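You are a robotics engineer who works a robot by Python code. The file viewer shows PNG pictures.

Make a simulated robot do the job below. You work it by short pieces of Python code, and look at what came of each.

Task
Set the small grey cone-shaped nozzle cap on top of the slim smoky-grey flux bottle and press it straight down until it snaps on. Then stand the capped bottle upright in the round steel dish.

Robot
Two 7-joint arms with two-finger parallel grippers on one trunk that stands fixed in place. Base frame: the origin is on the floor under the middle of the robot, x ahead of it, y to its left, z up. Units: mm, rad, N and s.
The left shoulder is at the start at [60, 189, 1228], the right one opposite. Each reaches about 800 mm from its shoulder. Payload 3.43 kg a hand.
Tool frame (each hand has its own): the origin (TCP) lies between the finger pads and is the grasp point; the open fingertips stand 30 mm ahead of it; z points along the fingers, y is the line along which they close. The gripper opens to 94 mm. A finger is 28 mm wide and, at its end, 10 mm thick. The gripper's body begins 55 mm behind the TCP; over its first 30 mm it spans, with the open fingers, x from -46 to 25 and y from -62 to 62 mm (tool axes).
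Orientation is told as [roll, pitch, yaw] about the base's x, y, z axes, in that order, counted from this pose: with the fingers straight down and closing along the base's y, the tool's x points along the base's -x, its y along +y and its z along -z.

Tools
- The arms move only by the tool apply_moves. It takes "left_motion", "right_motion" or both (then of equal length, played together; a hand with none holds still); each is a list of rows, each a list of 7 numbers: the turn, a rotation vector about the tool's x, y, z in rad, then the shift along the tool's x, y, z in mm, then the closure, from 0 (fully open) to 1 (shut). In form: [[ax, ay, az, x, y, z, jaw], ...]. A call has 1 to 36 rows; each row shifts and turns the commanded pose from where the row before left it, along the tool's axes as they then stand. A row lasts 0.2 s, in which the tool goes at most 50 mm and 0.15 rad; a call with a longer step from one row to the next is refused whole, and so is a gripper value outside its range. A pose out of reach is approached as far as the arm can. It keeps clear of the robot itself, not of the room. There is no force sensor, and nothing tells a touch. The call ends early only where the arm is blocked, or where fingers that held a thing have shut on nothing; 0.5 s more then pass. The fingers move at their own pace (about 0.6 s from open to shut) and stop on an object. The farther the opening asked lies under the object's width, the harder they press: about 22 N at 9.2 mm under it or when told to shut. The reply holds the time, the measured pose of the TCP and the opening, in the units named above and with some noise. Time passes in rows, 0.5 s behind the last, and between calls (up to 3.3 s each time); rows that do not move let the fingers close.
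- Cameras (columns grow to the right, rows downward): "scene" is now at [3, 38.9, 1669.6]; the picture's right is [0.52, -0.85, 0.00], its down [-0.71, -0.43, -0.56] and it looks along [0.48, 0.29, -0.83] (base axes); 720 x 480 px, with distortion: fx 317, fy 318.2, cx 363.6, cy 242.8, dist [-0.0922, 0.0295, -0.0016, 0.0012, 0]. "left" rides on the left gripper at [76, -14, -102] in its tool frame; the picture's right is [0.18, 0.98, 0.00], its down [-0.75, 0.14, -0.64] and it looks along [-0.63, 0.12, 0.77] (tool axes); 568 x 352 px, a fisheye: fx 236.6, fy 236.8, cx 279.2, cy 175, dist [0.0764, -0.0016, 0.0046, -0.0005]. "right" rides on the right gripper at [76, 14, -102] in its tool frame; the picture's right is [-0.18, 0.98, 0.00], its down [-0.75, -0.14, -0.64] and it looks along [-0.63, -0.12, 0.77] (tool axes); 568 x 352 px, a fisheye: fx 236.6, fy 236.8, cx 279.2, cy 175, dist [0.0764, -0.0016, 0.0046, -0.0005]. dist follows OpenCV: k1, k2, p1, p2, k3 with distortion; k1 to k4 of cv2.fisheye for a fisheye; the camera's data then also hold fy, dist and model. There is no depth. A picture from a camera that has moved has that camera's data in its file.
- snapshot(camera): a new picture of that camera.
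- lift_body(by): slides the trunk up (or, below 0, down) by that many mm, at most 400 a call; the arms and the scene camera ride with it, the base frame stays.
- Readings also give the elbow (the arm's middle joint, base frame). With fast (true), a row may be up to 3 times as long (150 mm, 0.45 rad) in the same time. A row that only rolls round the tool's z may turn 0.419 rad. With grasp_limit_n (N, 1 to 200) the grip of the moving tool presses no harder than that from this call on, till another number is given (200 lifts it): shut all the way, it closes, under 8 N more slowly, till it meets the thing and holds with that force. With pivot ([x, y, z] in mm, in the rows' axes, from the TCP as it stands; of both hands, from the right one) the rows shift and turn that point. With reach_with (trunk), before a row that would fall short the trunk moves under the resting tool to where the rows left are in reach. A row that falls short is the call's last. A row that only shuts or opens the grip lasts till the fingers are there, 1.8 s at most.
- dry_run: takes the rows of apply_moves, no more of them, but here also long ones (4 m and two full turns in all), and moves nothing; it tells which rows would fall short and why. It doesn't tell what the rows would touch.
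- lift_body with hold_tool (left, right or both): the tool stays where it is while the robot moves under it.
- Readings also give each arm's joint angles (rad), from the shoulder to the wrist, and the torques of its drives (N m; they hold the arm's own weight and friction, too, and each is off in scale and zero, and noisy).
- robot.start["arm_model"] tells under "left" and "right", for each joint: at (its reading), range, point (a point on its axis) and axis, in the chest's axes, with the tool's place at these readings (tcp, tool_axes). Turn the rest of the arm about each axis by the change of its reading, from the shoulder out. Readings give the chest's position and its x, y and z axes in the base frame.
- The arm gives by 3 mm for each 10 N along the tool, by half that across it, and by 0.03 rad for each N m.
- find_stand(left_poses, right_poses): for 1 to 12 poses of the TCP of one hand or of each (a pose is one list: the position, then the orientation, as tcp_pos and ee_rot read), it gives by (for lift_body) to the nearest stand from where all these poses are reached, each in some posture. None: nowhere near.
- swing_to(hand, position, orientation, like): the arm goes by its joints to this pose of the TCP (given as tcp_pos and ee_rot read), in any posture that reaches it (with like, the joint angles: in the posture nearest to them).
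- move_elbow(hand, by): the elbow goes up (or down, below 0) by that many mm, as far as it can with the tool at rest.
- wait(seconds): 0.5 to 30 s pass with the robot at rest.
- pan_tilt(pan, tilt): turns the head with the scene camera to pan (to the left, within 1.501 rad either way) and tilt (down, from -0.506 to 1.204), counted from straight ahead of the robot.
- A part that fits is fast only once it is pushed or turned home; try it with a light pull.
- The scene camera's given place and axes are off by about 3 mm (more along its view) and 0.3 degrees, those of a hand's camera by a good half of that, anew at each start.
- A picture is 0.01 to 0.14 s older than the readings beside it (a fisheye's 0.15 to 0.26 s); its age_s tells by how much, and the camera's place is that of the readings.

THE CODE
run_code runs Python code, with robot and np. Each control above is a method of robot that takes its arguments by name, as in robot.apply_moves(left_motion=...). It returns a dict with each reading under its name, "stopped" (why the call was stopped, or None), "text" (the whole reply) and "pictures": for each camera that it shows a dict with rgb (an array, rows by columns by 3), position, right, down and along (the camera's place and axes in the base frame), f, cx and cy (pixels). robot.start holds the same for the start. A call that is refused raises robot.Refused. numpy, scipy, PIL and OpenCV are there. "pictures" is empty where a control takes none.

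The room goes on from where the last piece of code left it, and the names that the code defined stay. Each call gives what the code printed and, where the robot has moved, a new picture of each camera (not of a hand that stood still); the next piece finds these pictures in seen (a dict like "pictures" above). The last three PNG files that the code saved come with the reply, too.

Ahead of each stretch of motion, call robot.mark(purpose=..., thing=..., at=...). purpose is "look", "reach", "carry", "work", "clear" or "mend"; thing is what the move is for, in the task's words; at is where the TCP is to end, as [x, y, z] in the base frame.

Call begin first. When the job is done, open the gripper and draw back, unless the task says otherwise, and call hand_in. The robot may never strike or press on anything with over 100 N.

Request:
begin()

```text
The code runs in /workdir/runs/start0.
clock: 0.0
left_tcp_pos: [259.4, 369.4, 1050.8]
left_ee_rot: [-0.003, 0.001, 0.0]
left_grip_width: 94.2
left_joint angles: [0.737, 0.157, 0.426, 2.208, 0.0, 0.351, -0.737]
left_joint torques: [0.23, -8.13, -6.96, -2.61, -0.04, 0.01, 0.0]
left_elbow: [166.1, 284.8, 1497.6]
right_tcp_pos: [413.1, 11.9, 1037.6]
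right_ee_rot: [0.0, 0.003, 0.001]
right_grip_width: 94.0
right_joint angles: [-0.513, 0.407, 0.55, 1.531, 0.0, 0.654, 0.513]
right_joint torques: [0.93, -12.3, -8.81, -1.91, 0.07, 0.13, 0.18]
right_elbow: [242.7, -84.7, 1435.9]
trunk travel left (down, up): [-800.0, 190.0]
chest position: [1.5, 1.3, 1227.6]
chest axes: [[1.0, 0.0004, -0.0011], [-0.0004, 1.0, -0.0011], [0.0011, 0.0011, 1.0]]
head pan, tilt: [0.545, 0.97]
at 0 s; pictures: scene, right, left
```

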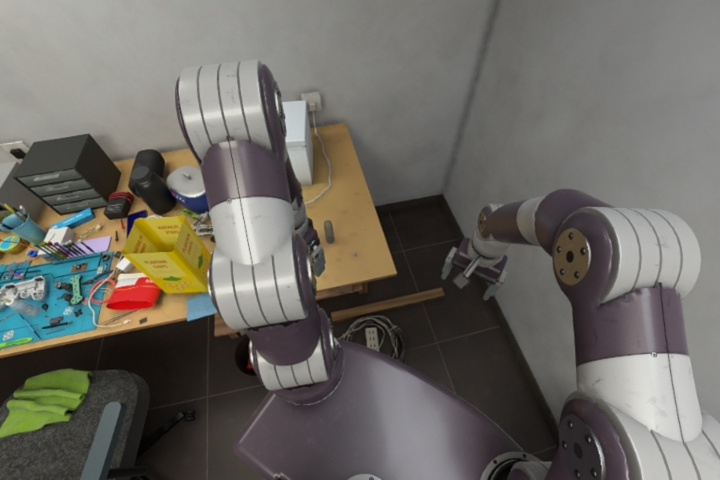

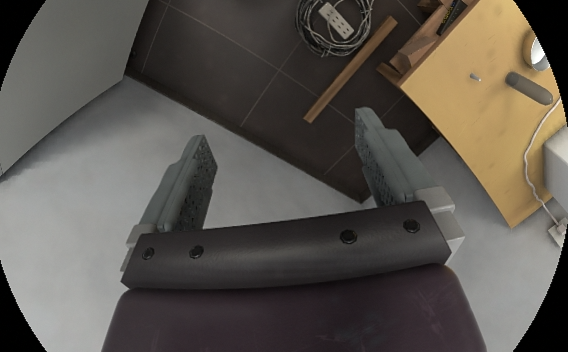

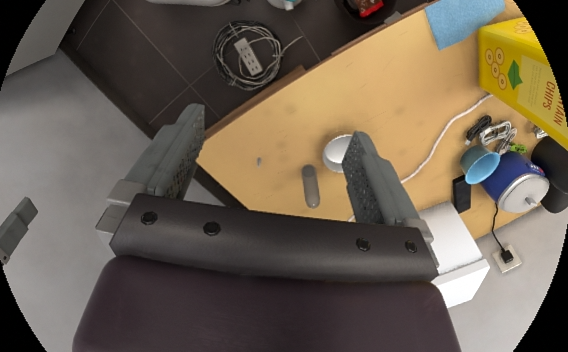

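```python
import cv2, json
from PIL import Image
S=robot.start
print({k:v for k,v in S.items() if k not in('pictures','text')})
for k,p in S['pictures'].items():
    print(k,{a:b for a,b in p.items() if a!='rgb'})
    Image.fromarray(p['rgb']).resize((p['rgb'].shape[1]*2,p['rgb'].shape[0]*2),Image.LANCZOS).save(f'start_{k}.png')
```

```text
{'stopped': None, 'clock': 0.0, 'left_tcp_pos': [259.4, 369.4, 1050.8], 'left_ee_rot': [-0.003, 0.001, 0.0], 'left_grip_width': 94.2, 'left_joint angles': [0.737, 0.157, 0.426, 2.208, 0.0, 0.351, -0.737], 'left_joint torques': [0.23, -8.13, -6.96, -2.61, -0.04, 0.01, 0.0], 'left_elbow': [166.1, 284.8, 1497.6], 'right_tcp_pos': [413.1, 11.9, 1037.6], 'right_ee_rot': [0.0, 0.003, 0.001], 'right_grip_width': 94.0, 'right_joint angles': [-0.513, 0.407, 0.55, 1.531, 0.0, 0.654, 0.513], 'right_joint torques': [0.93, -12.3, -8.81, -1.91, 0.07, 0.13, 0.18], 'right_elbow': [242.7, -84.7, 1435.9], 'trunk travel left (down, up)': [-800.0, 190.0], 'chest position': [1.5, 1.3, 1227.6], 'chest axes': [[1.0, 0.0004, -0.0011], [-0.0004, 1.0, -0.0011], [0.0011, 0.0011, 1.0]], 'head pan, tilt': [0.545, 0.97], 'arm_model': {'left': {'at': [0.73635, 0.15778, 0.42534, 2.20732, -0.00035, 0.35099, -0.73566], 'range': [[-2.25147, 2.25147], [-0.31416, 2.70526], [-0.45379, 1.65806], [0.03491, 2.56563], [-2.86234, 2.86234], [-2.00713, 0.95993], [-3.00197, 3.00197]], 'point': [[58.7, 187.6, -99.3], [58.6, 187.5, 0.7], [76.9, 204.1, 157.5], [163.0, 282.1, 271.1], [209.3, 324.0, 201.9], [256.3, 366.7, 29.3], [256.4, 366.8, -40.7]], 'axis': [[-0.0011, -0.0011, 1.0], [-0.6716, 0.7409, 0.0001], [-0.6716, 0.7409, 0.0001], [-0.6716, 0.7409, 0.0001], [-0.2559, -0.232, 0.9385], [-0.6714, 0.7411, 0.0002], [-0.0011, -0.0012, 1.0]], 'slides': [False, False, False, False, False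, False, False], 'tcp': [256.6, 366.9, -175.7], 'tool_axes': [[-1.0, -0.0004, -0.0011], [-0.0004, 1.0, 0.0012], [0.0011, 0.0012, -1.0]]}, 'right': {'at': [-0.51278, 0.40666, 0.55013, 1.531, 0.0, 0.6538, 0.51243], 'range': [[-2.25147, 2.25147], [-0.31416, 2.70526], [-0.45379, 1.65806], [0.03491, 2.56563], [-2.86234, 2.86234], [-2.00713, 0.95993], [-3.00197, 3.00197]], 'point': [[58.7, -190.1, -99.7], [58.6, -190.2, 0.3], [113.2, -159.5, 146.2], [243.6, -86.1, 209.5], [313.5, -46.8, 162.0], [411.1, 8.3, 16.2], [411.2, 8.4, -53.8]], 'axis': [[0.0011, 0.0011, -1.0], [-0.4906, 0.8714, 0.0004], [-0.4906, 0.8714, 0.0004], [-0.4906, 0.8714, 0.0004], [0.5309, 0.2993, -0.7928], [-0.4907, 0.8714, 0.0004], [0.0011, 0.0011, -1.0]], 'slides': [False, False, False, False, False, False, False], 'tcp': [411.4, 8.5, -188.8], 'tool_axes': [[-1.0, -0.0004, -0.0011], [-0.0004, 1.0, 0.0011], [0.0011, 0.0011, -1.0]]}}}
scene {'position': array([   3. ,   38.9, 1669.6]), 'right': array([ 5.187e-01, -8.549e-01,  4.000e-04]), 'down': array([-0.7059, -0.4286, -0.5639]), 'along': array([ 0.4823,  0.2923, -0.8258]), 'f': 317.0, 'cx': 363.6, 'cy': 242.8, 'fy': 318.2, 'dist': array([-0.0922,  0.0295, -0.0016,  0.0012,  0.    ]), 'model': 'radial', 'age_s': 0.099}
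right {'position': array([ 338.4,   24. , 1141.6]), 'right': array([ 1.836e-01,  9.830e-01, -5.000e-04]), 'down': array([ 0.7545, -0.1406,  0.641 ]), 'along': array([ 0.6301, -0.1181, -0.7675]), 'f': 236.6, 'cx': 279.2, 'cy': 175.0, 'fy': 236.8, 'dist': array([ 0.0764, -0.0016,  0.0046, -0.0005]), 'model': 'fisheye', 'age_s': 0.187}
left {'position': array([ 183.3,  355.4, 1153.7]), 'right': array([-1.841e-01,  9.829e-01, -5.000e-04]), 'down': array([0.7541, 0.1416, 0.6413]), 'along': array([ 0.6304,  0.1177, -0.7673]), 'f': 236.6, 'cx': 279.2, 'cy': 175.0, 'fy': 236.8, 'dist': array([ 0.0764, -0.0016,  0.0046, -0.0005]), 'model': 'fisheye', 'age_s': 0.226}
at 0 s; pictures: start_scene.png, start_right.png, start_left.png
```

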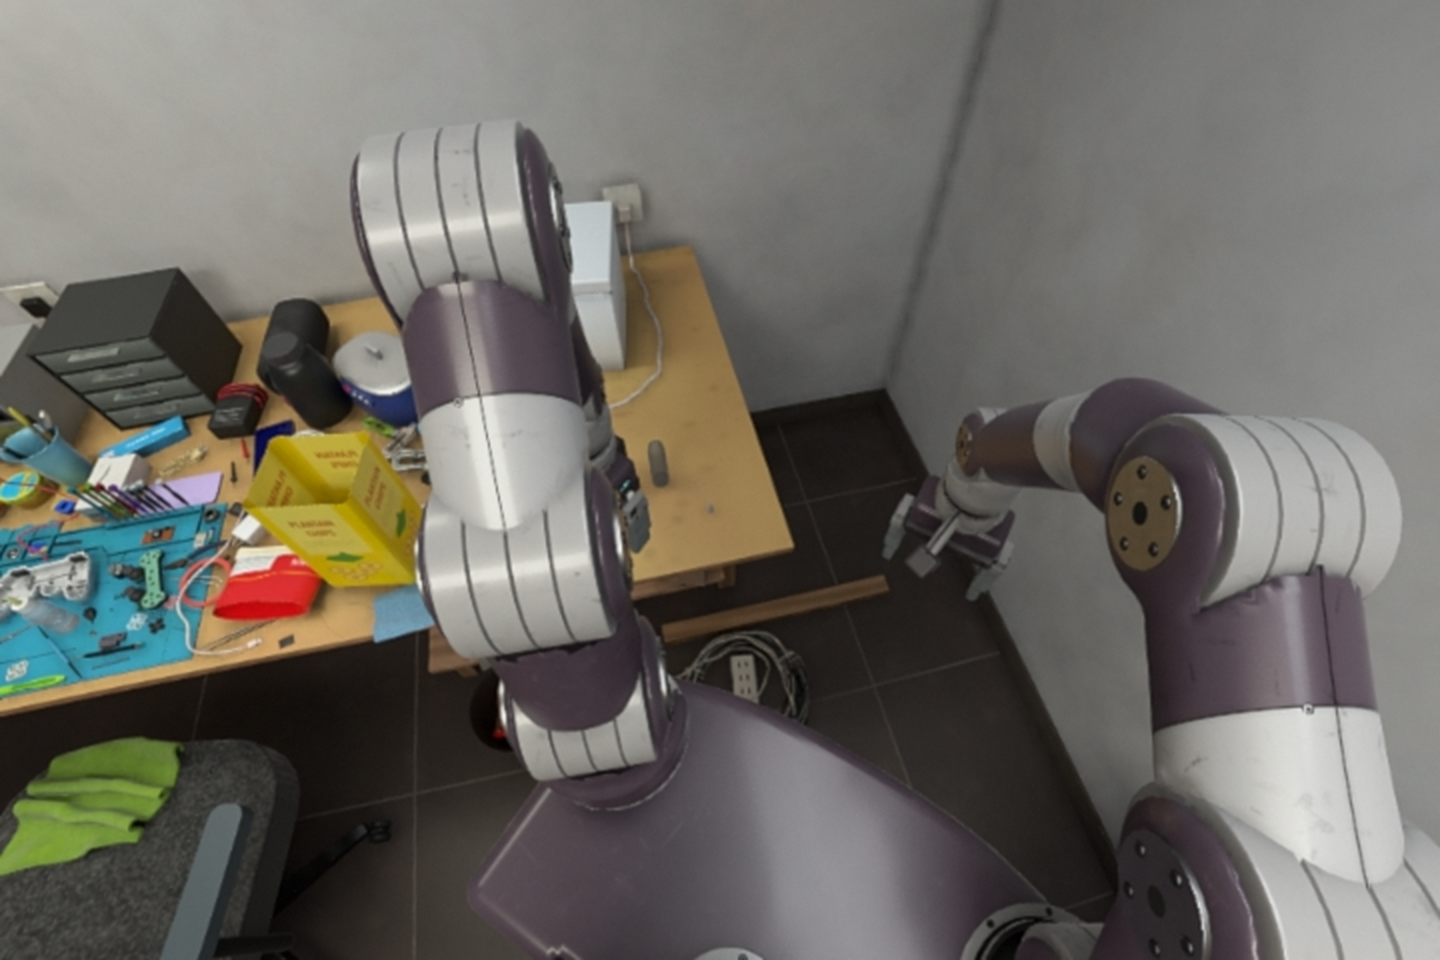

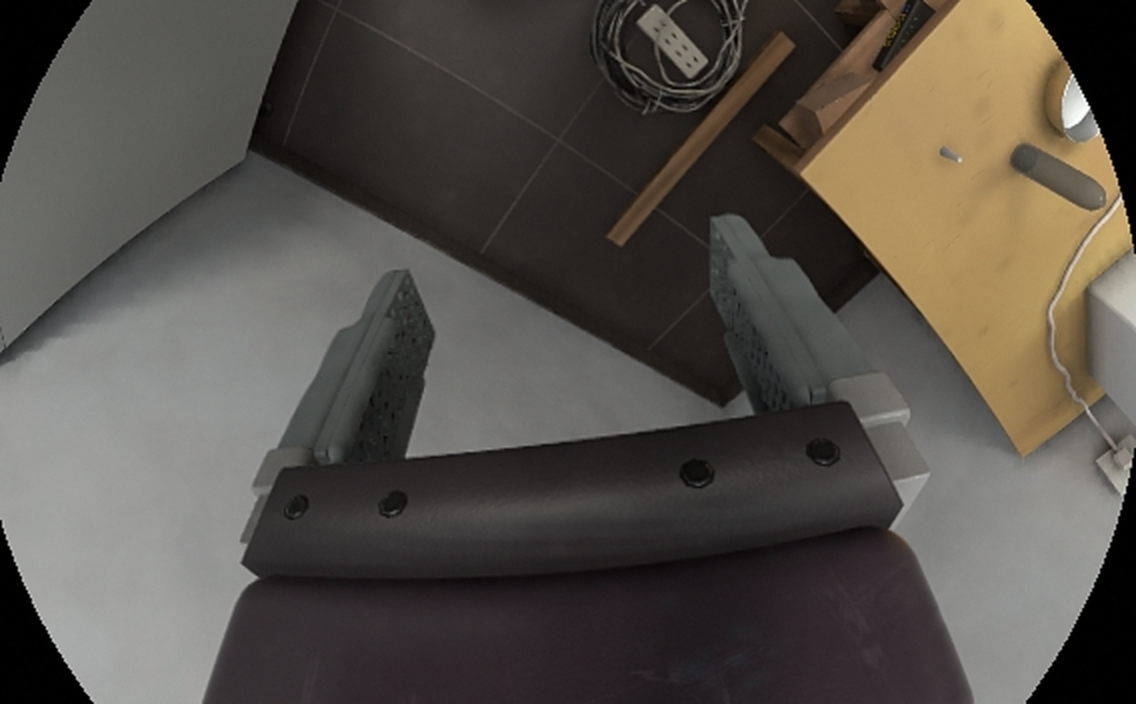

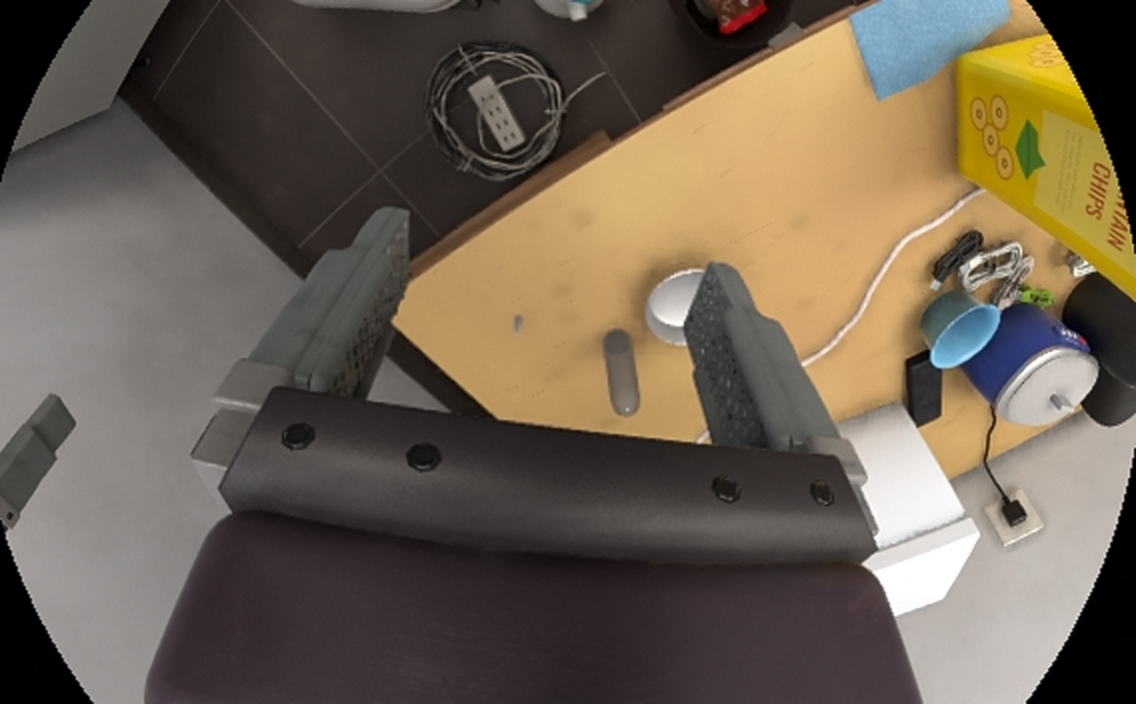

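```python
from scipy.spatial.transform import Rotation as Rot
from scipy.optimize import least_squares
def Kof(p): return np.array([[p['f'],0,p['cx']],[0,p.get('fy',p['f']),p['cy']],[0,0,1.]])
def Rof(p): return np.array([p['right'],p['down'],p['along']]).T
def ray(p,u,v):
    pt=np.array([[[u,v]]],float)
    if p['model']=='fisheye':
        x=(u-p['cx'])/p['f']; y=(v-p['cy'])/p['fy']; td=np.hypot(x,y); k=p['dist']; t=td
        for i in range(30):
            t-= (t*(1+k[0]*t**2+k[1]*t**4+k[2]*t**6+k[3]*t**8)-td)/(1+3*k[0]*t**2+5*k[1]*t**4+7*k[2]*t**6+9*k[3]*t**8)
        d=np.array([np.sin(t)*x/td,np.sin(t)*y/td,np.cos(t)])
    else:
        n=cv2.undistortPointsIter(pt,Kof(p),np.array(p['dist']),None,None,(3,100,1e-9))[0,0]; d=np.array([n[0],n[1],1]); d/=np.linalg.norm(d)
    return np.array(p['position'],float),Rof(p)@d
def proj(p,X):
    X=np.atleast_2d(np.array(X,float)); c=(X-p['position'])@Rof(p)
    if p['model']=='fisheye':
        r=np.hypot(c[:,0],c[:,1]); t=np.arctan2(r,c[:,2]); k=p['dist']; td=t*(1+k[0]*t**2+k[1]*t**4+k[2]*t**6+k[3]*t**8)
        o=np.stack([p['cx']+p['f']*td*c[:,0]/r,p['cy']+p['fy']*td*c[:,1]/r],1)
    else:
        o=cv2.projectPoints(c,np.zeros(3),np.zeros(3),Kof(p),np.array(p['dist']))[0][:,0]
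    return o[0] if len(o)==1 else o
def tri(obs):
    A=np.zeros((3,3));b=np.zeros(3)
    for p,u,v in obs:
        o,d=ray(p,u,v);M=np.eye(3)-np.outer(d,d);A+=M;b+=M@o
    X=np.linalg.solve(A,b)
    return X,[np.round(proj(p,X)-[u,v],1) for p,u,v in obs]
def onz(p,u,v,z):
    o,d=ray(p,u,v);return o+d*(z-o[2])/d[2]
def crop(p,box,s,name,marks=[],grid=10):
    x0,y0,x1,y1=box
    im=cv2.resize(np.ascontiguousarray(p['rgb'][y0:y1,x0:x1]),None,fx=s,fy=s,interpolation=cv2.INTER_CUBIC)
    if grid:
        for x in range((x0//grid+1)*grid,x1,grid):
            X=int((x-x0+.5)*s);cv2.line(im,(X,0),(X,8),(255,0,0),1);cv2.putText(im,str(x),(X-12,20),0,.4,(255,0,0),1)
        for y in range((y0//grid+1)*grid,y1,grid):
            Y=int((y-y0+.5)*s);cv2.line(im,(0,Y),(8,Y),(255,0,0),1);cv2.putText(im,str(y),(10,Y+4),0,.4,(255,0,0),1)
    for m in marks:
        cv2.circle(im,(int((m[0]-x0+.5)*s),int((m[1]-y0+.5)*s)),1,(0,255,0),-1)
    Image.fromarray(im).save(name)
def avg(cam,n=6):
    ps=[robot.snapshot(camera=cam)['pictures'][cam] for i in range(n)]
    p=dict(ps[-1]); p['rgb']=np.mean([q['rgb'].astype(float) for q in ps],0).round().astype(np.uint8)
    for k in ('position','right','down','along'): p[k]=np.mean([q[k] for q in ps],0)
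    return p
P0={c:avg(c) for c in ('scene','left','right')}
crop(P0['scene'],(300,200,400,290),10,'a.png')
crop(P0['left'],(240,120,370,220),9,'b.png')
crop(P0['right'],(450,20,568,120),9,'c.png')
```

```text
at 0 s; pictures: a.png, b.png, c.png
```

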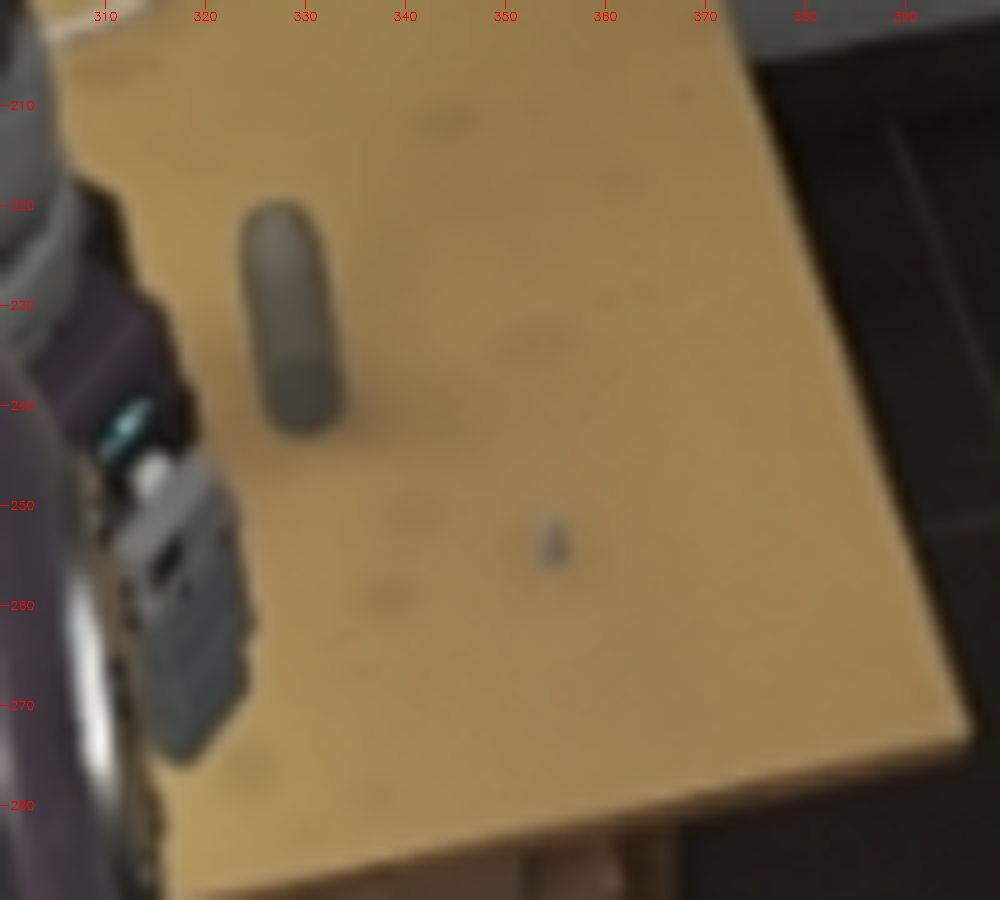

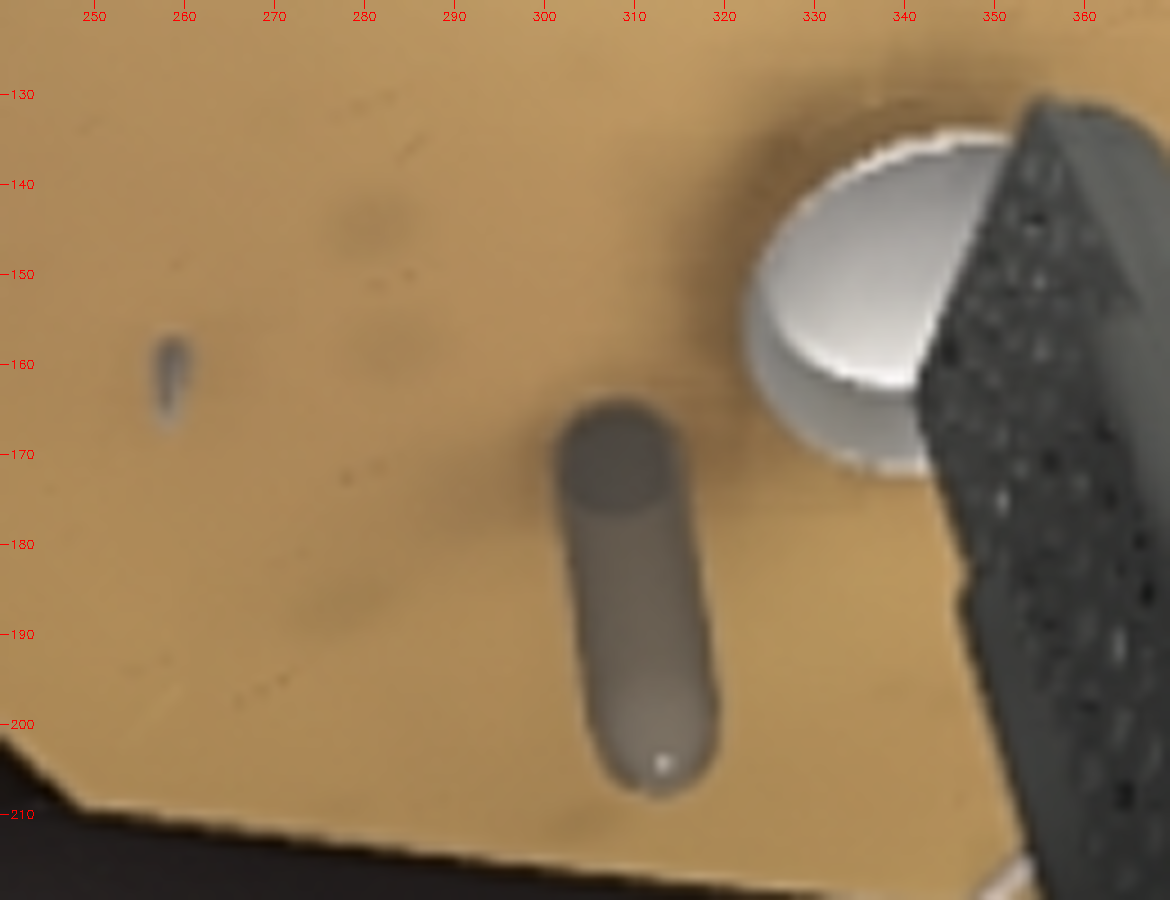

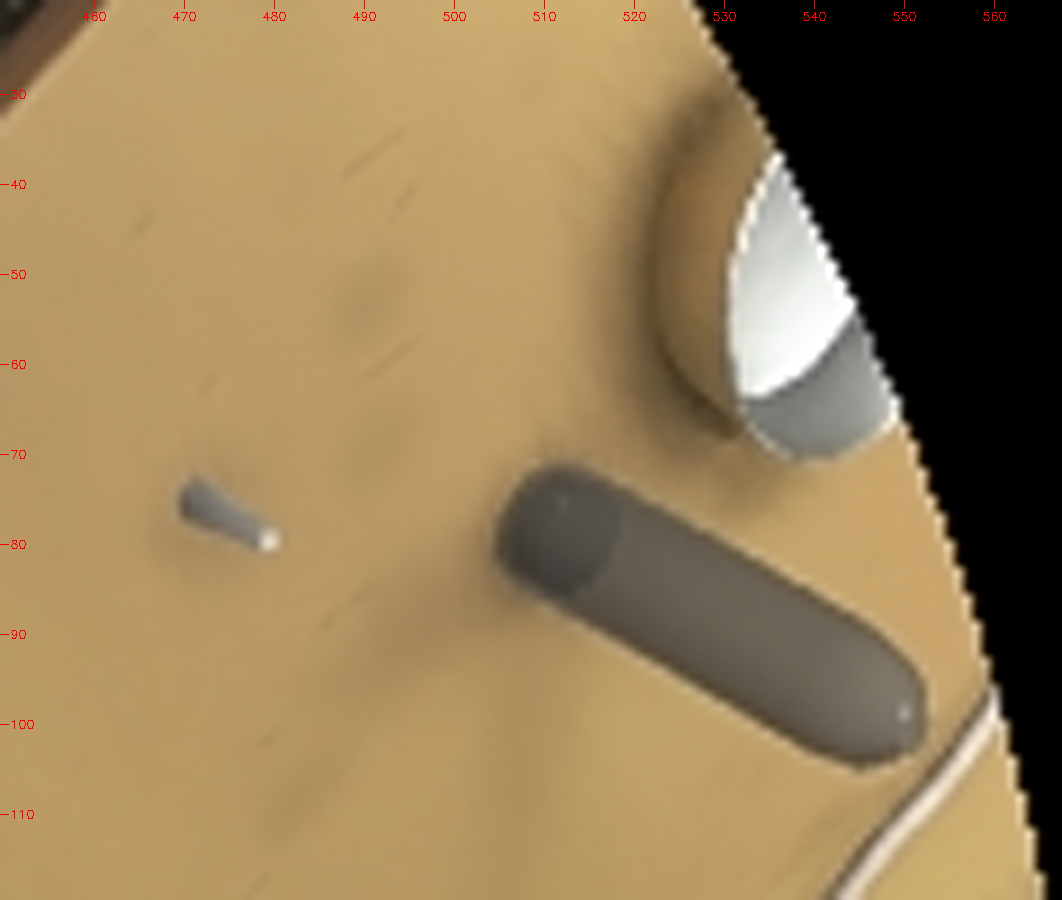

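```python
s,l,r=P0['scene'],P0['left'],P0['right']
np.set_printoptions(suppress=True,precision=2,linewidth=150)
print('capbase',tri([(s,355,254.8),(l,258.7,159.2),(r,471.8,75.2)]))
print('captop',tri([(s,354.8,251),(l,258.3,166),(r,479.3,79.6)]))
print('botbase',tri([(s,329.9,239.3),(l,308,170.3),(r,511.5,78.7)]))
print('bottop',tri([(s,327.2,222),(l,313.2,204.3),(r,550,98.6)]))
print('corner',tri([(s,396.6,272.7),(l,196,160),(r,401,87.5)]))
```

```text
capbase (array([481.56, 365.87, 751.36]), [array([-0.6, -0.3]), array([-0.5,  0.8]), array([-1. , -0.8])])
captop (array([482.41, 366.64, 773.48]), [array([-0.7, -0.3]), array([-0.6,  0.8]), array([-1. , -0.8])])
botbase (array([488.69, 474.64, 754.95]), [array([-0.6, -0.4]), array([-0.7,  0.8]), array([-0.8, -1. ])])
bottop (array([485.76, 473.32, 857.61]), [array([-0.8, -0.5]), array([-1.2,  0.5]), array([-0.8, -0.8])])
corner (array([509.2 , 221.27, 733.96]), [array([-1.6, -2.6]), array([-2.3, -3.9]), array([-1.2,  1.7])])
at 0 s; pictures: none, as the robot has not moved
```

```python
def topview(p,z,x0,x1,y0,y1,s,name):
    xs=np.arange(x1,x0,-1/s); ys=np.arange(y1,y0,-1/s)
    X,Y=np.meshgrid(xs,ys,indexing='ij')
    uv=proj(p,np.stack([X.ravel(),Y.ravel(),np.full(X.size,z)],1)).reshape(X.shape+(2,)).astype(np.float32)
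    im=cv2.remap(p['rgb'],uv[...,0],uv[...,1],cv2.INTER_CUBIC)
    g=100 if s<2 else (20 if s<8 else 5)
    for x in range((int(x0)//g+1)*g,int(x1),g):
        R=int((x1-x)*s);cv2.line(im,(0,R),(15,R),(255,0,0));cv2.putText(im,str(x),(16,R+4),0,.45,(255,0,0))
    for y in range((int(y0)//g+1)*g,int(y1),g):
        C=int((y1-y)*s);cv2.line(im,(C,0),(C,15),(255,0,0));cv2.putText(im,str(y),(C-12,28),0,.45,(255,0,0))
    Image.fromarray(im).save(name)
topview(s,752,0,1100,0,1100,.9,'a.png');topview(l,752,0,1100,0,1100,.9,'b.png');topview(l,752,360,560,440,640,4,'c.png')
```

```text
at 0 s; pictures: a.png, b.png, c.png
```

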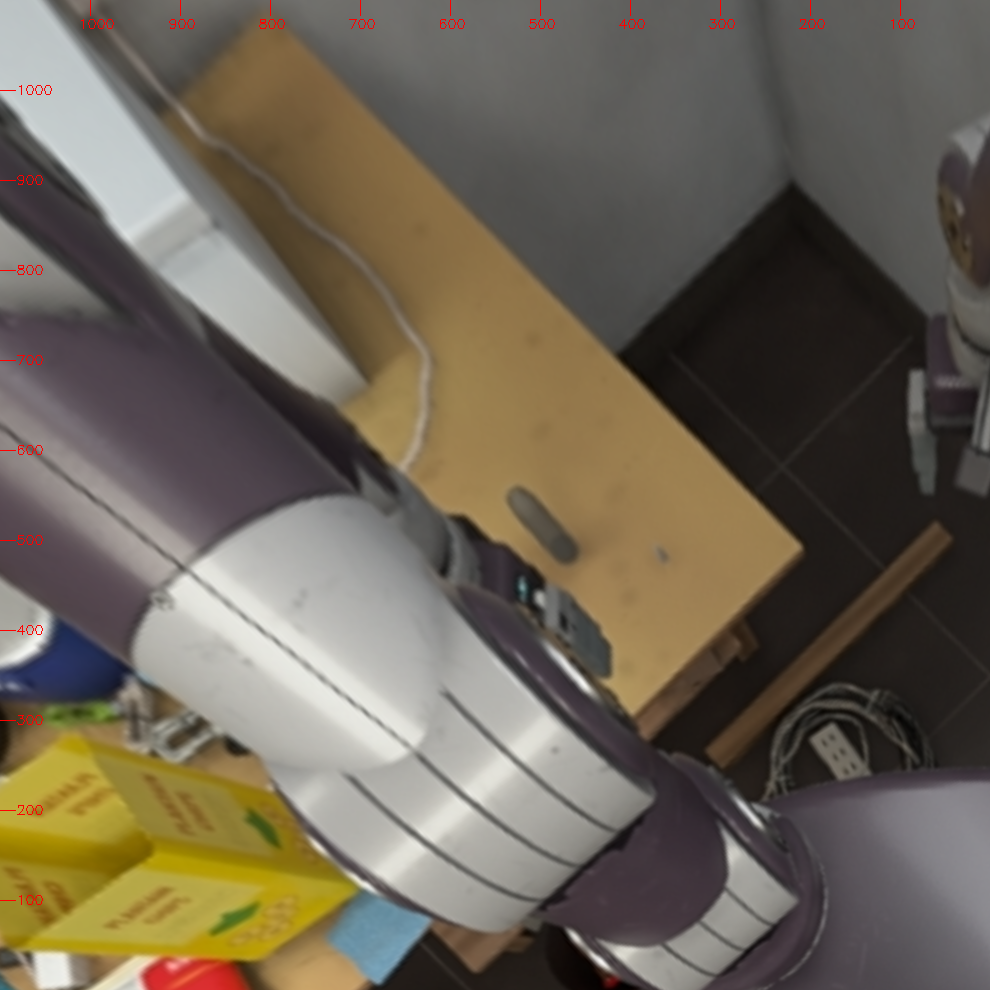

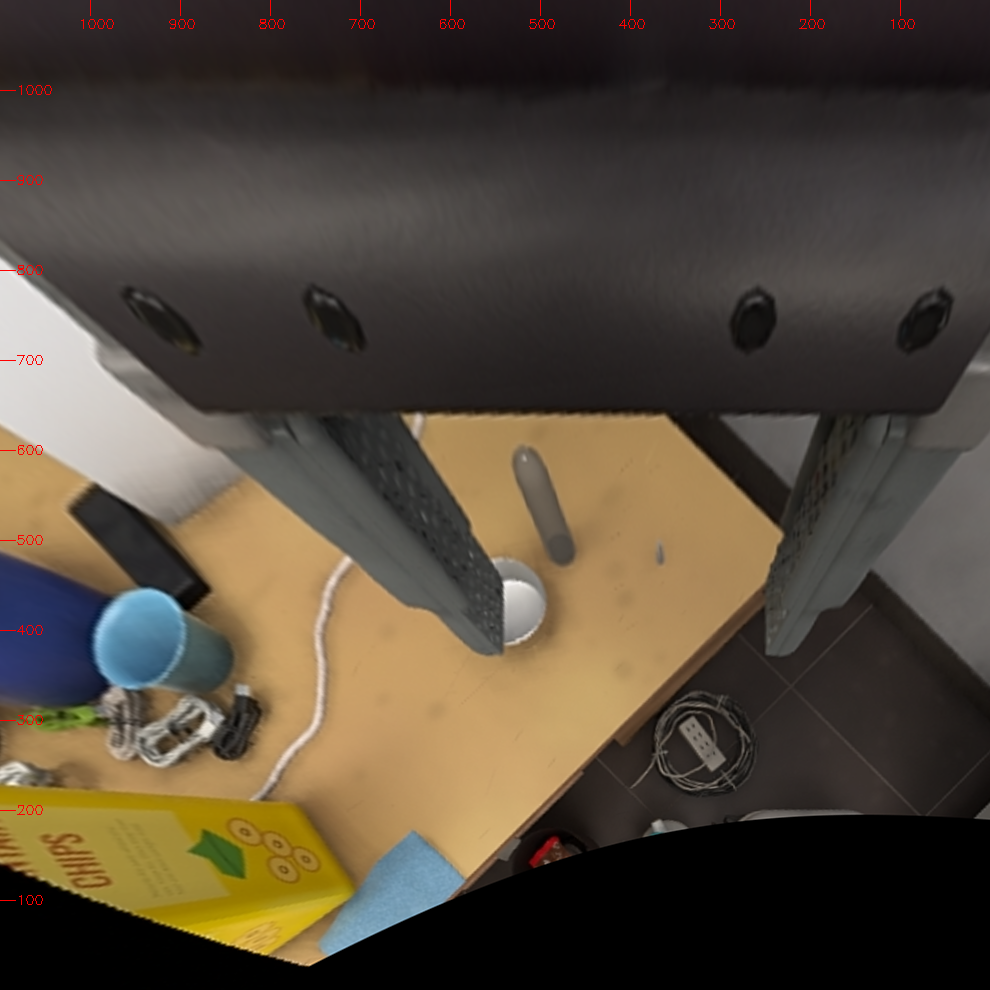

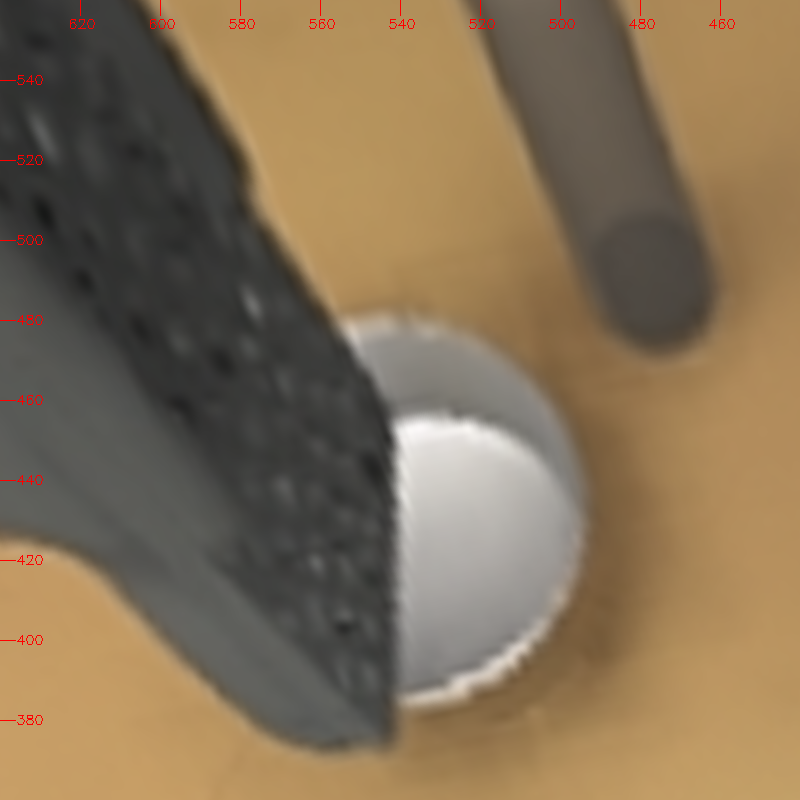

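```python
R0=np.diag([-1.,1,-1])
def Rtool(rpy): return Rot.from_euler('xyz',rpy).as_matrix()@R0
def read(n=8):
    rs=[robot.snapshot(camera='left') for i in range(n)]
    return rs
rs=read(3)
print(rs[0]['text'])
print([k for k in rs[0]])
for q in rs: print(q['pictures']['left']['position'],q['pictures']['left']['along']*1000)
def w2t(d,R=R0): return list(R.T@np.array(d,float))
p=np.array(S['left_tcp_pos'])
wps=[(482,366,850),(482,366,788),(482,366,915),(487,474,915),(487,474,880),(487,474,830),(487,474,880),(413,530,880),(413,530,832),(413,530,950)]
rows=[]
for w in wps:
    rows.append([0,0,0]+w2t(np.array(w)-p)+[0.5]);p=np.array(w)
print(robot.dry_run(left_motion=rows)['text'])
```

```text
taken
['stopped', 'text', 'taken', 'pictures']
[ 183.3  355.4 1153.7] [ 630.4  117.7 -767.3]
[ 183.3  355.4 1153.7] [ 630.4  117.7 -767.3]
[ 183.3  355.4 1153.7] [ 630.4  117.7 -767.3]
every row is in reach
at 0 s; pictures: scene
```

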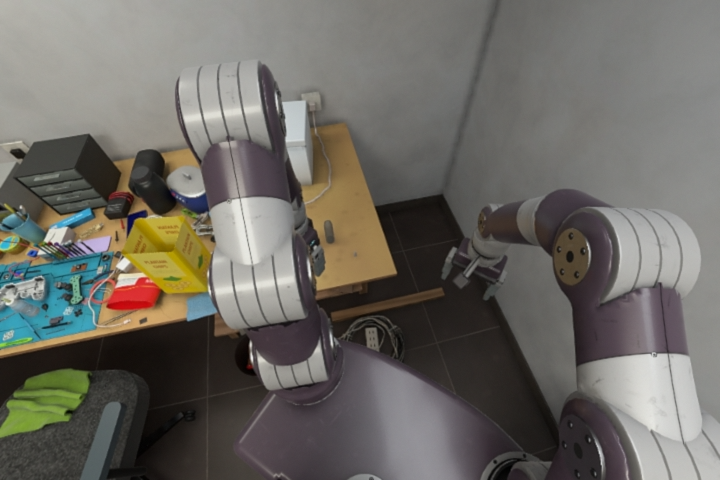

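```python
from math import comb
cmd={'p':np.array(S['left_tcp_pos'],float),'R':R0.copy(),'jaw':0.0}
def plan(ctrl,n,jaw=None,Rend=None,ease=True):
    pts=[cmd['p']]+[np.array(c,float) for c in ctrl]; m=len(pts)-1
    j0=cmd['jaw']; j1=j0 if jaw is None else jaw
    Rs=cmd['R']; Re=Rs if Rend is None else Rend
    rv=Rot.from_matrix(Rs.T@Re).as_rotvec()
    rows=[];p=pts[0];R=Rs
    for i in range(1,n+1):
        t=i/n; u=t*t*(3-2*t) if ease else t
        q=sum(comb(m,k)*u**k*(1-u)**(m-k)*pts[k] for k in range(m+1))
        Rn=Rs@Rot.from_rotvec(rv*u).as_matrix()
        rows.append([float(x) for x in list(Rot.from_matrix(R.T@Rn).as_rotvec())+list(R.T@(q-p))+[j0+(j1-j0)*u]])
        p=q;R=Rn
    return rows,p,R,j1
log=[]
def go(ctrl,n,jaw=None,Rend=None,ease=True,**kw):
    rows,p,R,j=plan(ctrl,n,jaw,Rend,ease)
    o=robot.apply_moves(left_motion=rows,**kw)
    cmd.update(p=p,R=R,jaw=j); log.append(o)
    print('cmd',p,'| stopped',o['stopped'],'| t',o['clock'],'tcp',o['left_tcp_pos'],o['left_ee_rot'],'w',o['left_grip_width'])
    print('  q',o['left_joint angles'],'tau',o['left_joint torques'],'chest',o['chest position'])
    return o
robot.mark(purpose='reach',thing='small grey cone-shaped nozzle cap',at=[482,366,788])
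o=go([(470,366,980),(482,366,850)],13,jaw=0.62)
P1={c:avg(c) for c in ('scene','left','right')}
print({a:b for a,b in P1['left'].items() if a!='rgb'})
crop(P1['left'],(0,0,568,352),2,'a.png',grid=50)
```

```text
cmd [482. 366. 850.] | stopped None | t 3.8 tcp [479.1, 362.0, 848.0] [0.002, -0.002, 0.005] w 36.3
  q [0.391, 1.108, 0.328, 1.264, -0.003, 0.435, -0.384] tau [0.01, -16.63, -9.24, -2.87, -0.09, 0.09, 0.02] chest [2.8, 1.5, 1228.2]
{'position': array([403.1, 348.7, 951.4]), 'right': array([-0.19,  0.98,  0.  ]), 'down': array([0.75, 0.14, 0.64]), 'along': array([ 0.63,  0.12, -0.77]), 'f': 236.6, 'cx': 279.2, 'cy': 175.0, 'fy': 236.8, 'dist': array([ 0.08, -0.  ,  0.  , -0.  ]), 'model': 'fisheye', 'age_s': 0.218}
at 4 s; pictures: scene, left, a.png
```

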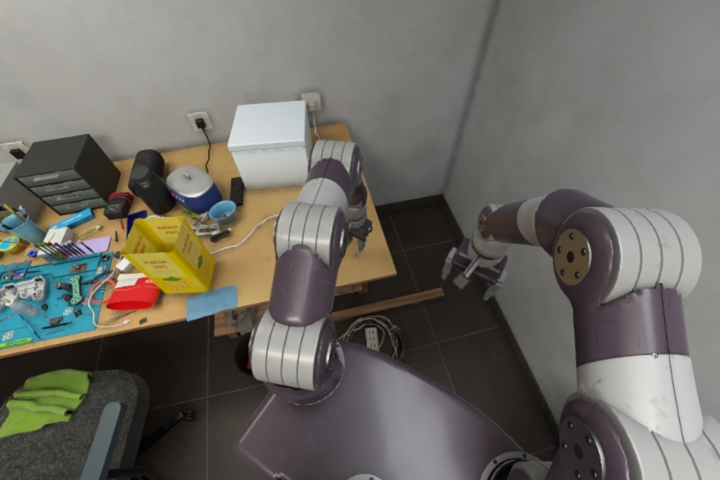

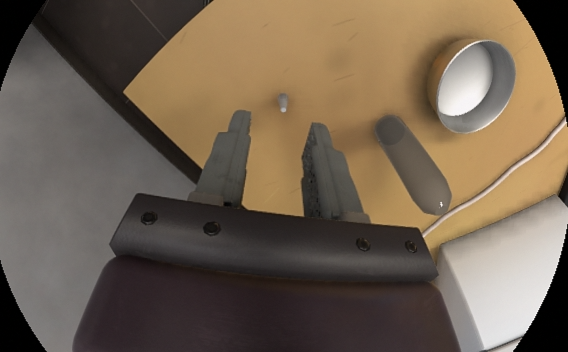

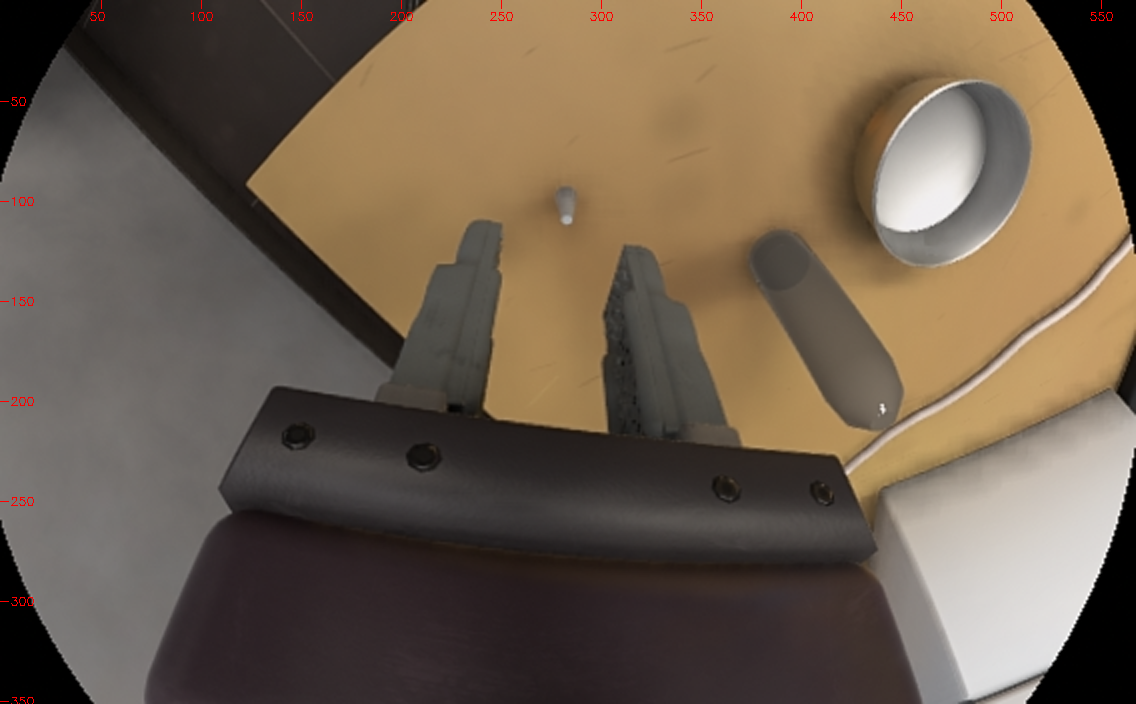

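```python
l1=P1['left']
crop(l1,(262,82,302,122),20,'a.png',grid=5)
crop(l1,(360,105,470,225),9,'b.png')
crop(l1,(415,25,530,145),8,'c.png')
print(o['text'])
print(o['pictures']['left']['position'], seen['left']['position'])
```

```text
clock: 3.8
left_tcp_pos: [479.1, 362.0, 848.0]
left_ee_rot: [0.002, -0.002, 0.005]
left_grip_width: 36.3
left_joint angles: [0.391, 1.108, 0.328, 1.264, -0.003, 0.435, -0.384]
left_joint torques: [0.01, -16.63, -9.24, -2.87, -0.09, 0.09, 0.02]
left_elbow: [341.3, 305.0, 1285.1]
right_tcp_pos: [413.1, 11.4, 1037.9]
right_ee_rot: [0.0, 0.003, 0.003]
right_grip_width: 94.0
right_joint angles: [-0.513, 0.403, 0.55, 1.534, -0.002, 0.654, 0.513]
right_joint torques: [0.9, -12.04, -8.58, -1.92, 0.12, 0.11, 0.19]
right_elbow: [245.7, -84.7, 1437.1]
left joints allow a turn about the tool's z of: [2.618, -3.316]
trunk travel left (down, up): [-800.0, 190.0]
chest position: [2.8, 1.5, 1228.2]
chest axes: [[1.0, 0.0, -0.0019], [0.0, 1.0, -0.0012], [0.0019, 0.0012, 1.0]]
head pan, tilt: [0.545, 0.97]
Traceback (most recent call last):
  File "code7", line 7, in <module>
    print(o['pictures']['left']['position'], seen['left']['position'])
          ~~~~~~~~~~~~~^^^^^^^^
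KeyError: 'left'
at 4 s; pictures: a.png, b.png, c.png
```

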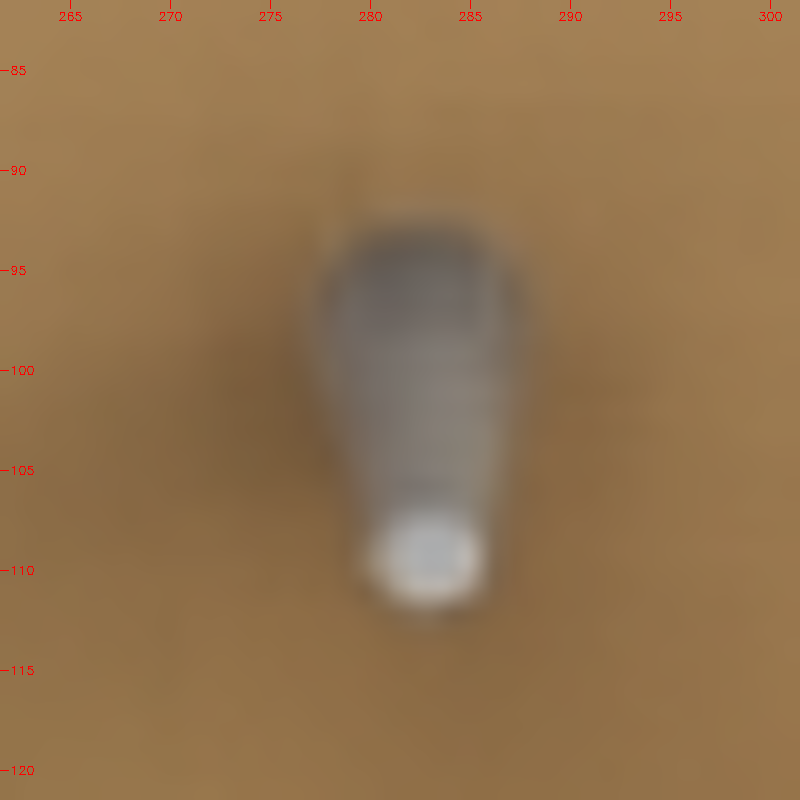

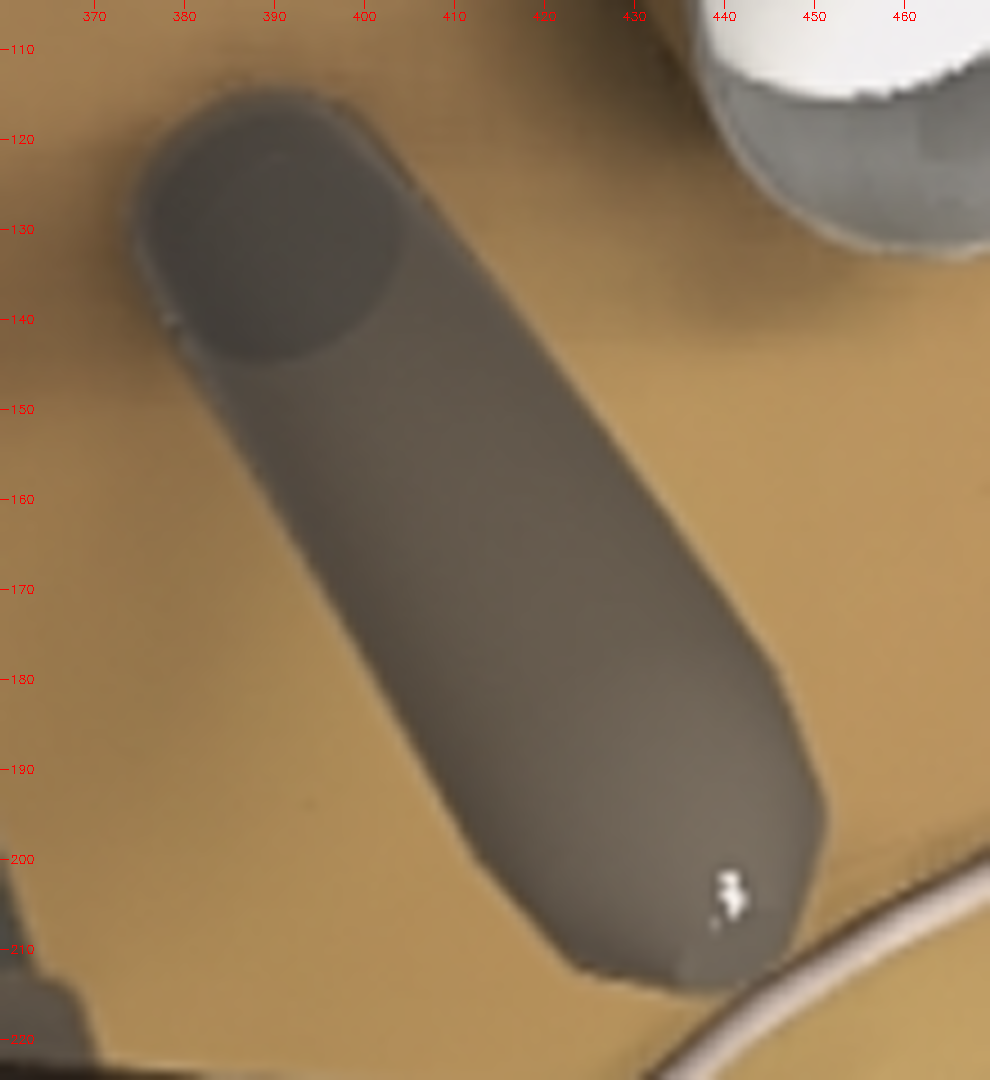

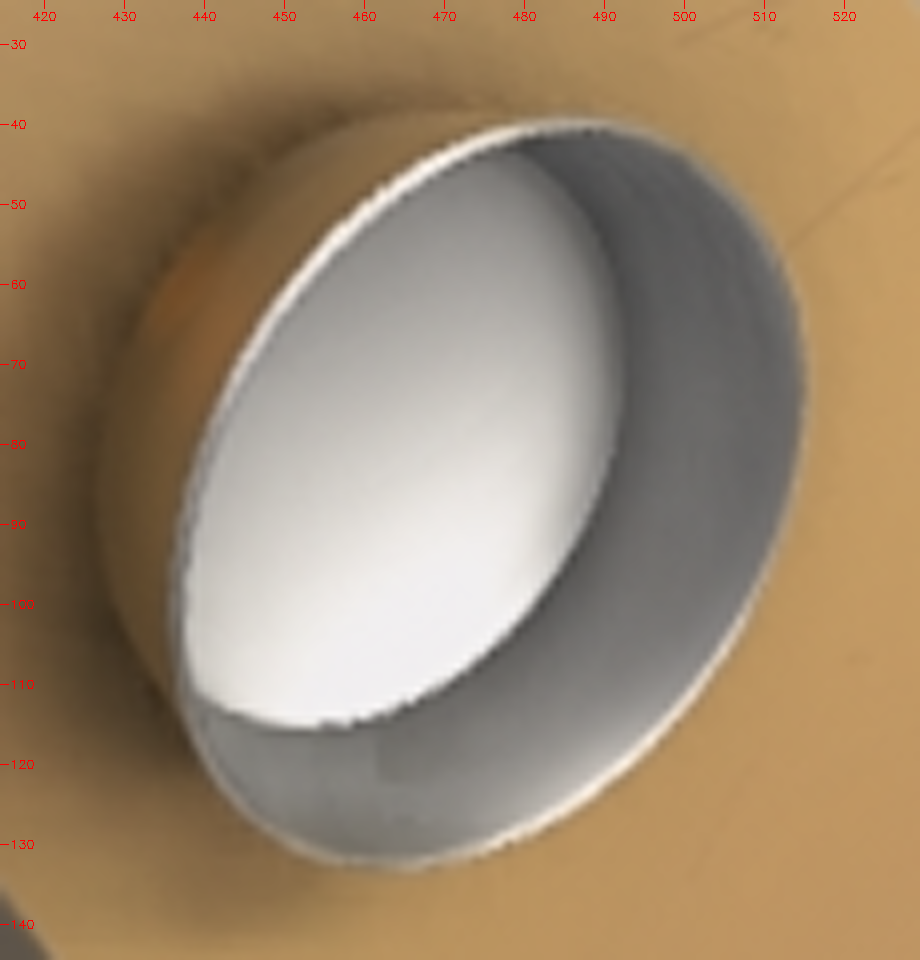

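```python
def crop2(p,box,s,name,lo,hi,marks=[],grid=5):
    q=dict(p); q['rgb']=np.clip((p['rgb'].astype(float)-lo)/(hi-lo)*255,0,255).astype(np.uint8); crop(q,box,s,name,marks,grid)
l1=avg('left',16); r1=P1['right']
print(l1['position'],seen['left']['position'],r1['position'])
crop2(l1,(410,175,460,225),18,'a.png',70,140)
for nm,ob in dict(capbase=[(s,355,254.8),(r,471.8,75.2),(l,258.7,159.2),(l1,282.6,97.5)],
   captop=[(s,354.8,251),(r,479.3,79.6),(l,258.3,166),(l1,282.9,109.4)],
   botbase=[(s,329.9,239.3),(r,511.5,78.7),(l,307.8,170.5),(l1,390,130.7)],
   bottop=[(s,327.2,222),(r,550,98.6),(l,313.2,204.3),(l1,441,204)]).items():
    print(nm,tri(ob)); print('   left only',tri(ob[2:]))
topview(l,752,380,560,280,520,4,'b.png');topview(l1,752,380,560,280,520,4,'c.png')
```

```text
[403.1 348.7 951.4] [403.1 348.7 951.4] [ 338.4   23.7 1141.9]
capbase (array([481.06, 366.11, 751.23]), [array([-0.8, -0.2]), array([-0.9, -1.1]), array([-0.4,  0.6]), array([-1. ,  1.5])])
   left only (array([479.82, 366.78, 750.48]), [array([ 0., -0.]), array([-0. ,  0.1])])
captop (array([482.11, 366.74, 773.38]), [array([-0.7, -0.3]), array([-1., -1.]), array([-0.5,  0.7]), array([-0.5,  1.1])])
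   left only (array([482.73, 367.5 , 769.92]), [array([-0.1, -0.1]), array([0.2, 0.2])])
botbase (array([487.97, 474.51, 756.24]), [array([-0.7, -0.5]), array([-0.4, -1.1]), array([-0.4,  0.7]), array([-2. ,  0.1])])
   left only (array([486.44, 475.35, 756.81]), [array([0.2, 0.4]), array([-0.5, -0.8])])
bottop (array([485.1 , 473.23, 858.23]), [array([-1. , -0.5]), array([-0.5, -1. ]), array([-1.1,  0.5]), array([-1.7,  0.4])])
   left only (array([485.03, 475.53, 857.08]), [array([0. , 0.2]), array([-0.1, -0.6])])
at 4 s; pictures: a.png, b.png, c.png
```

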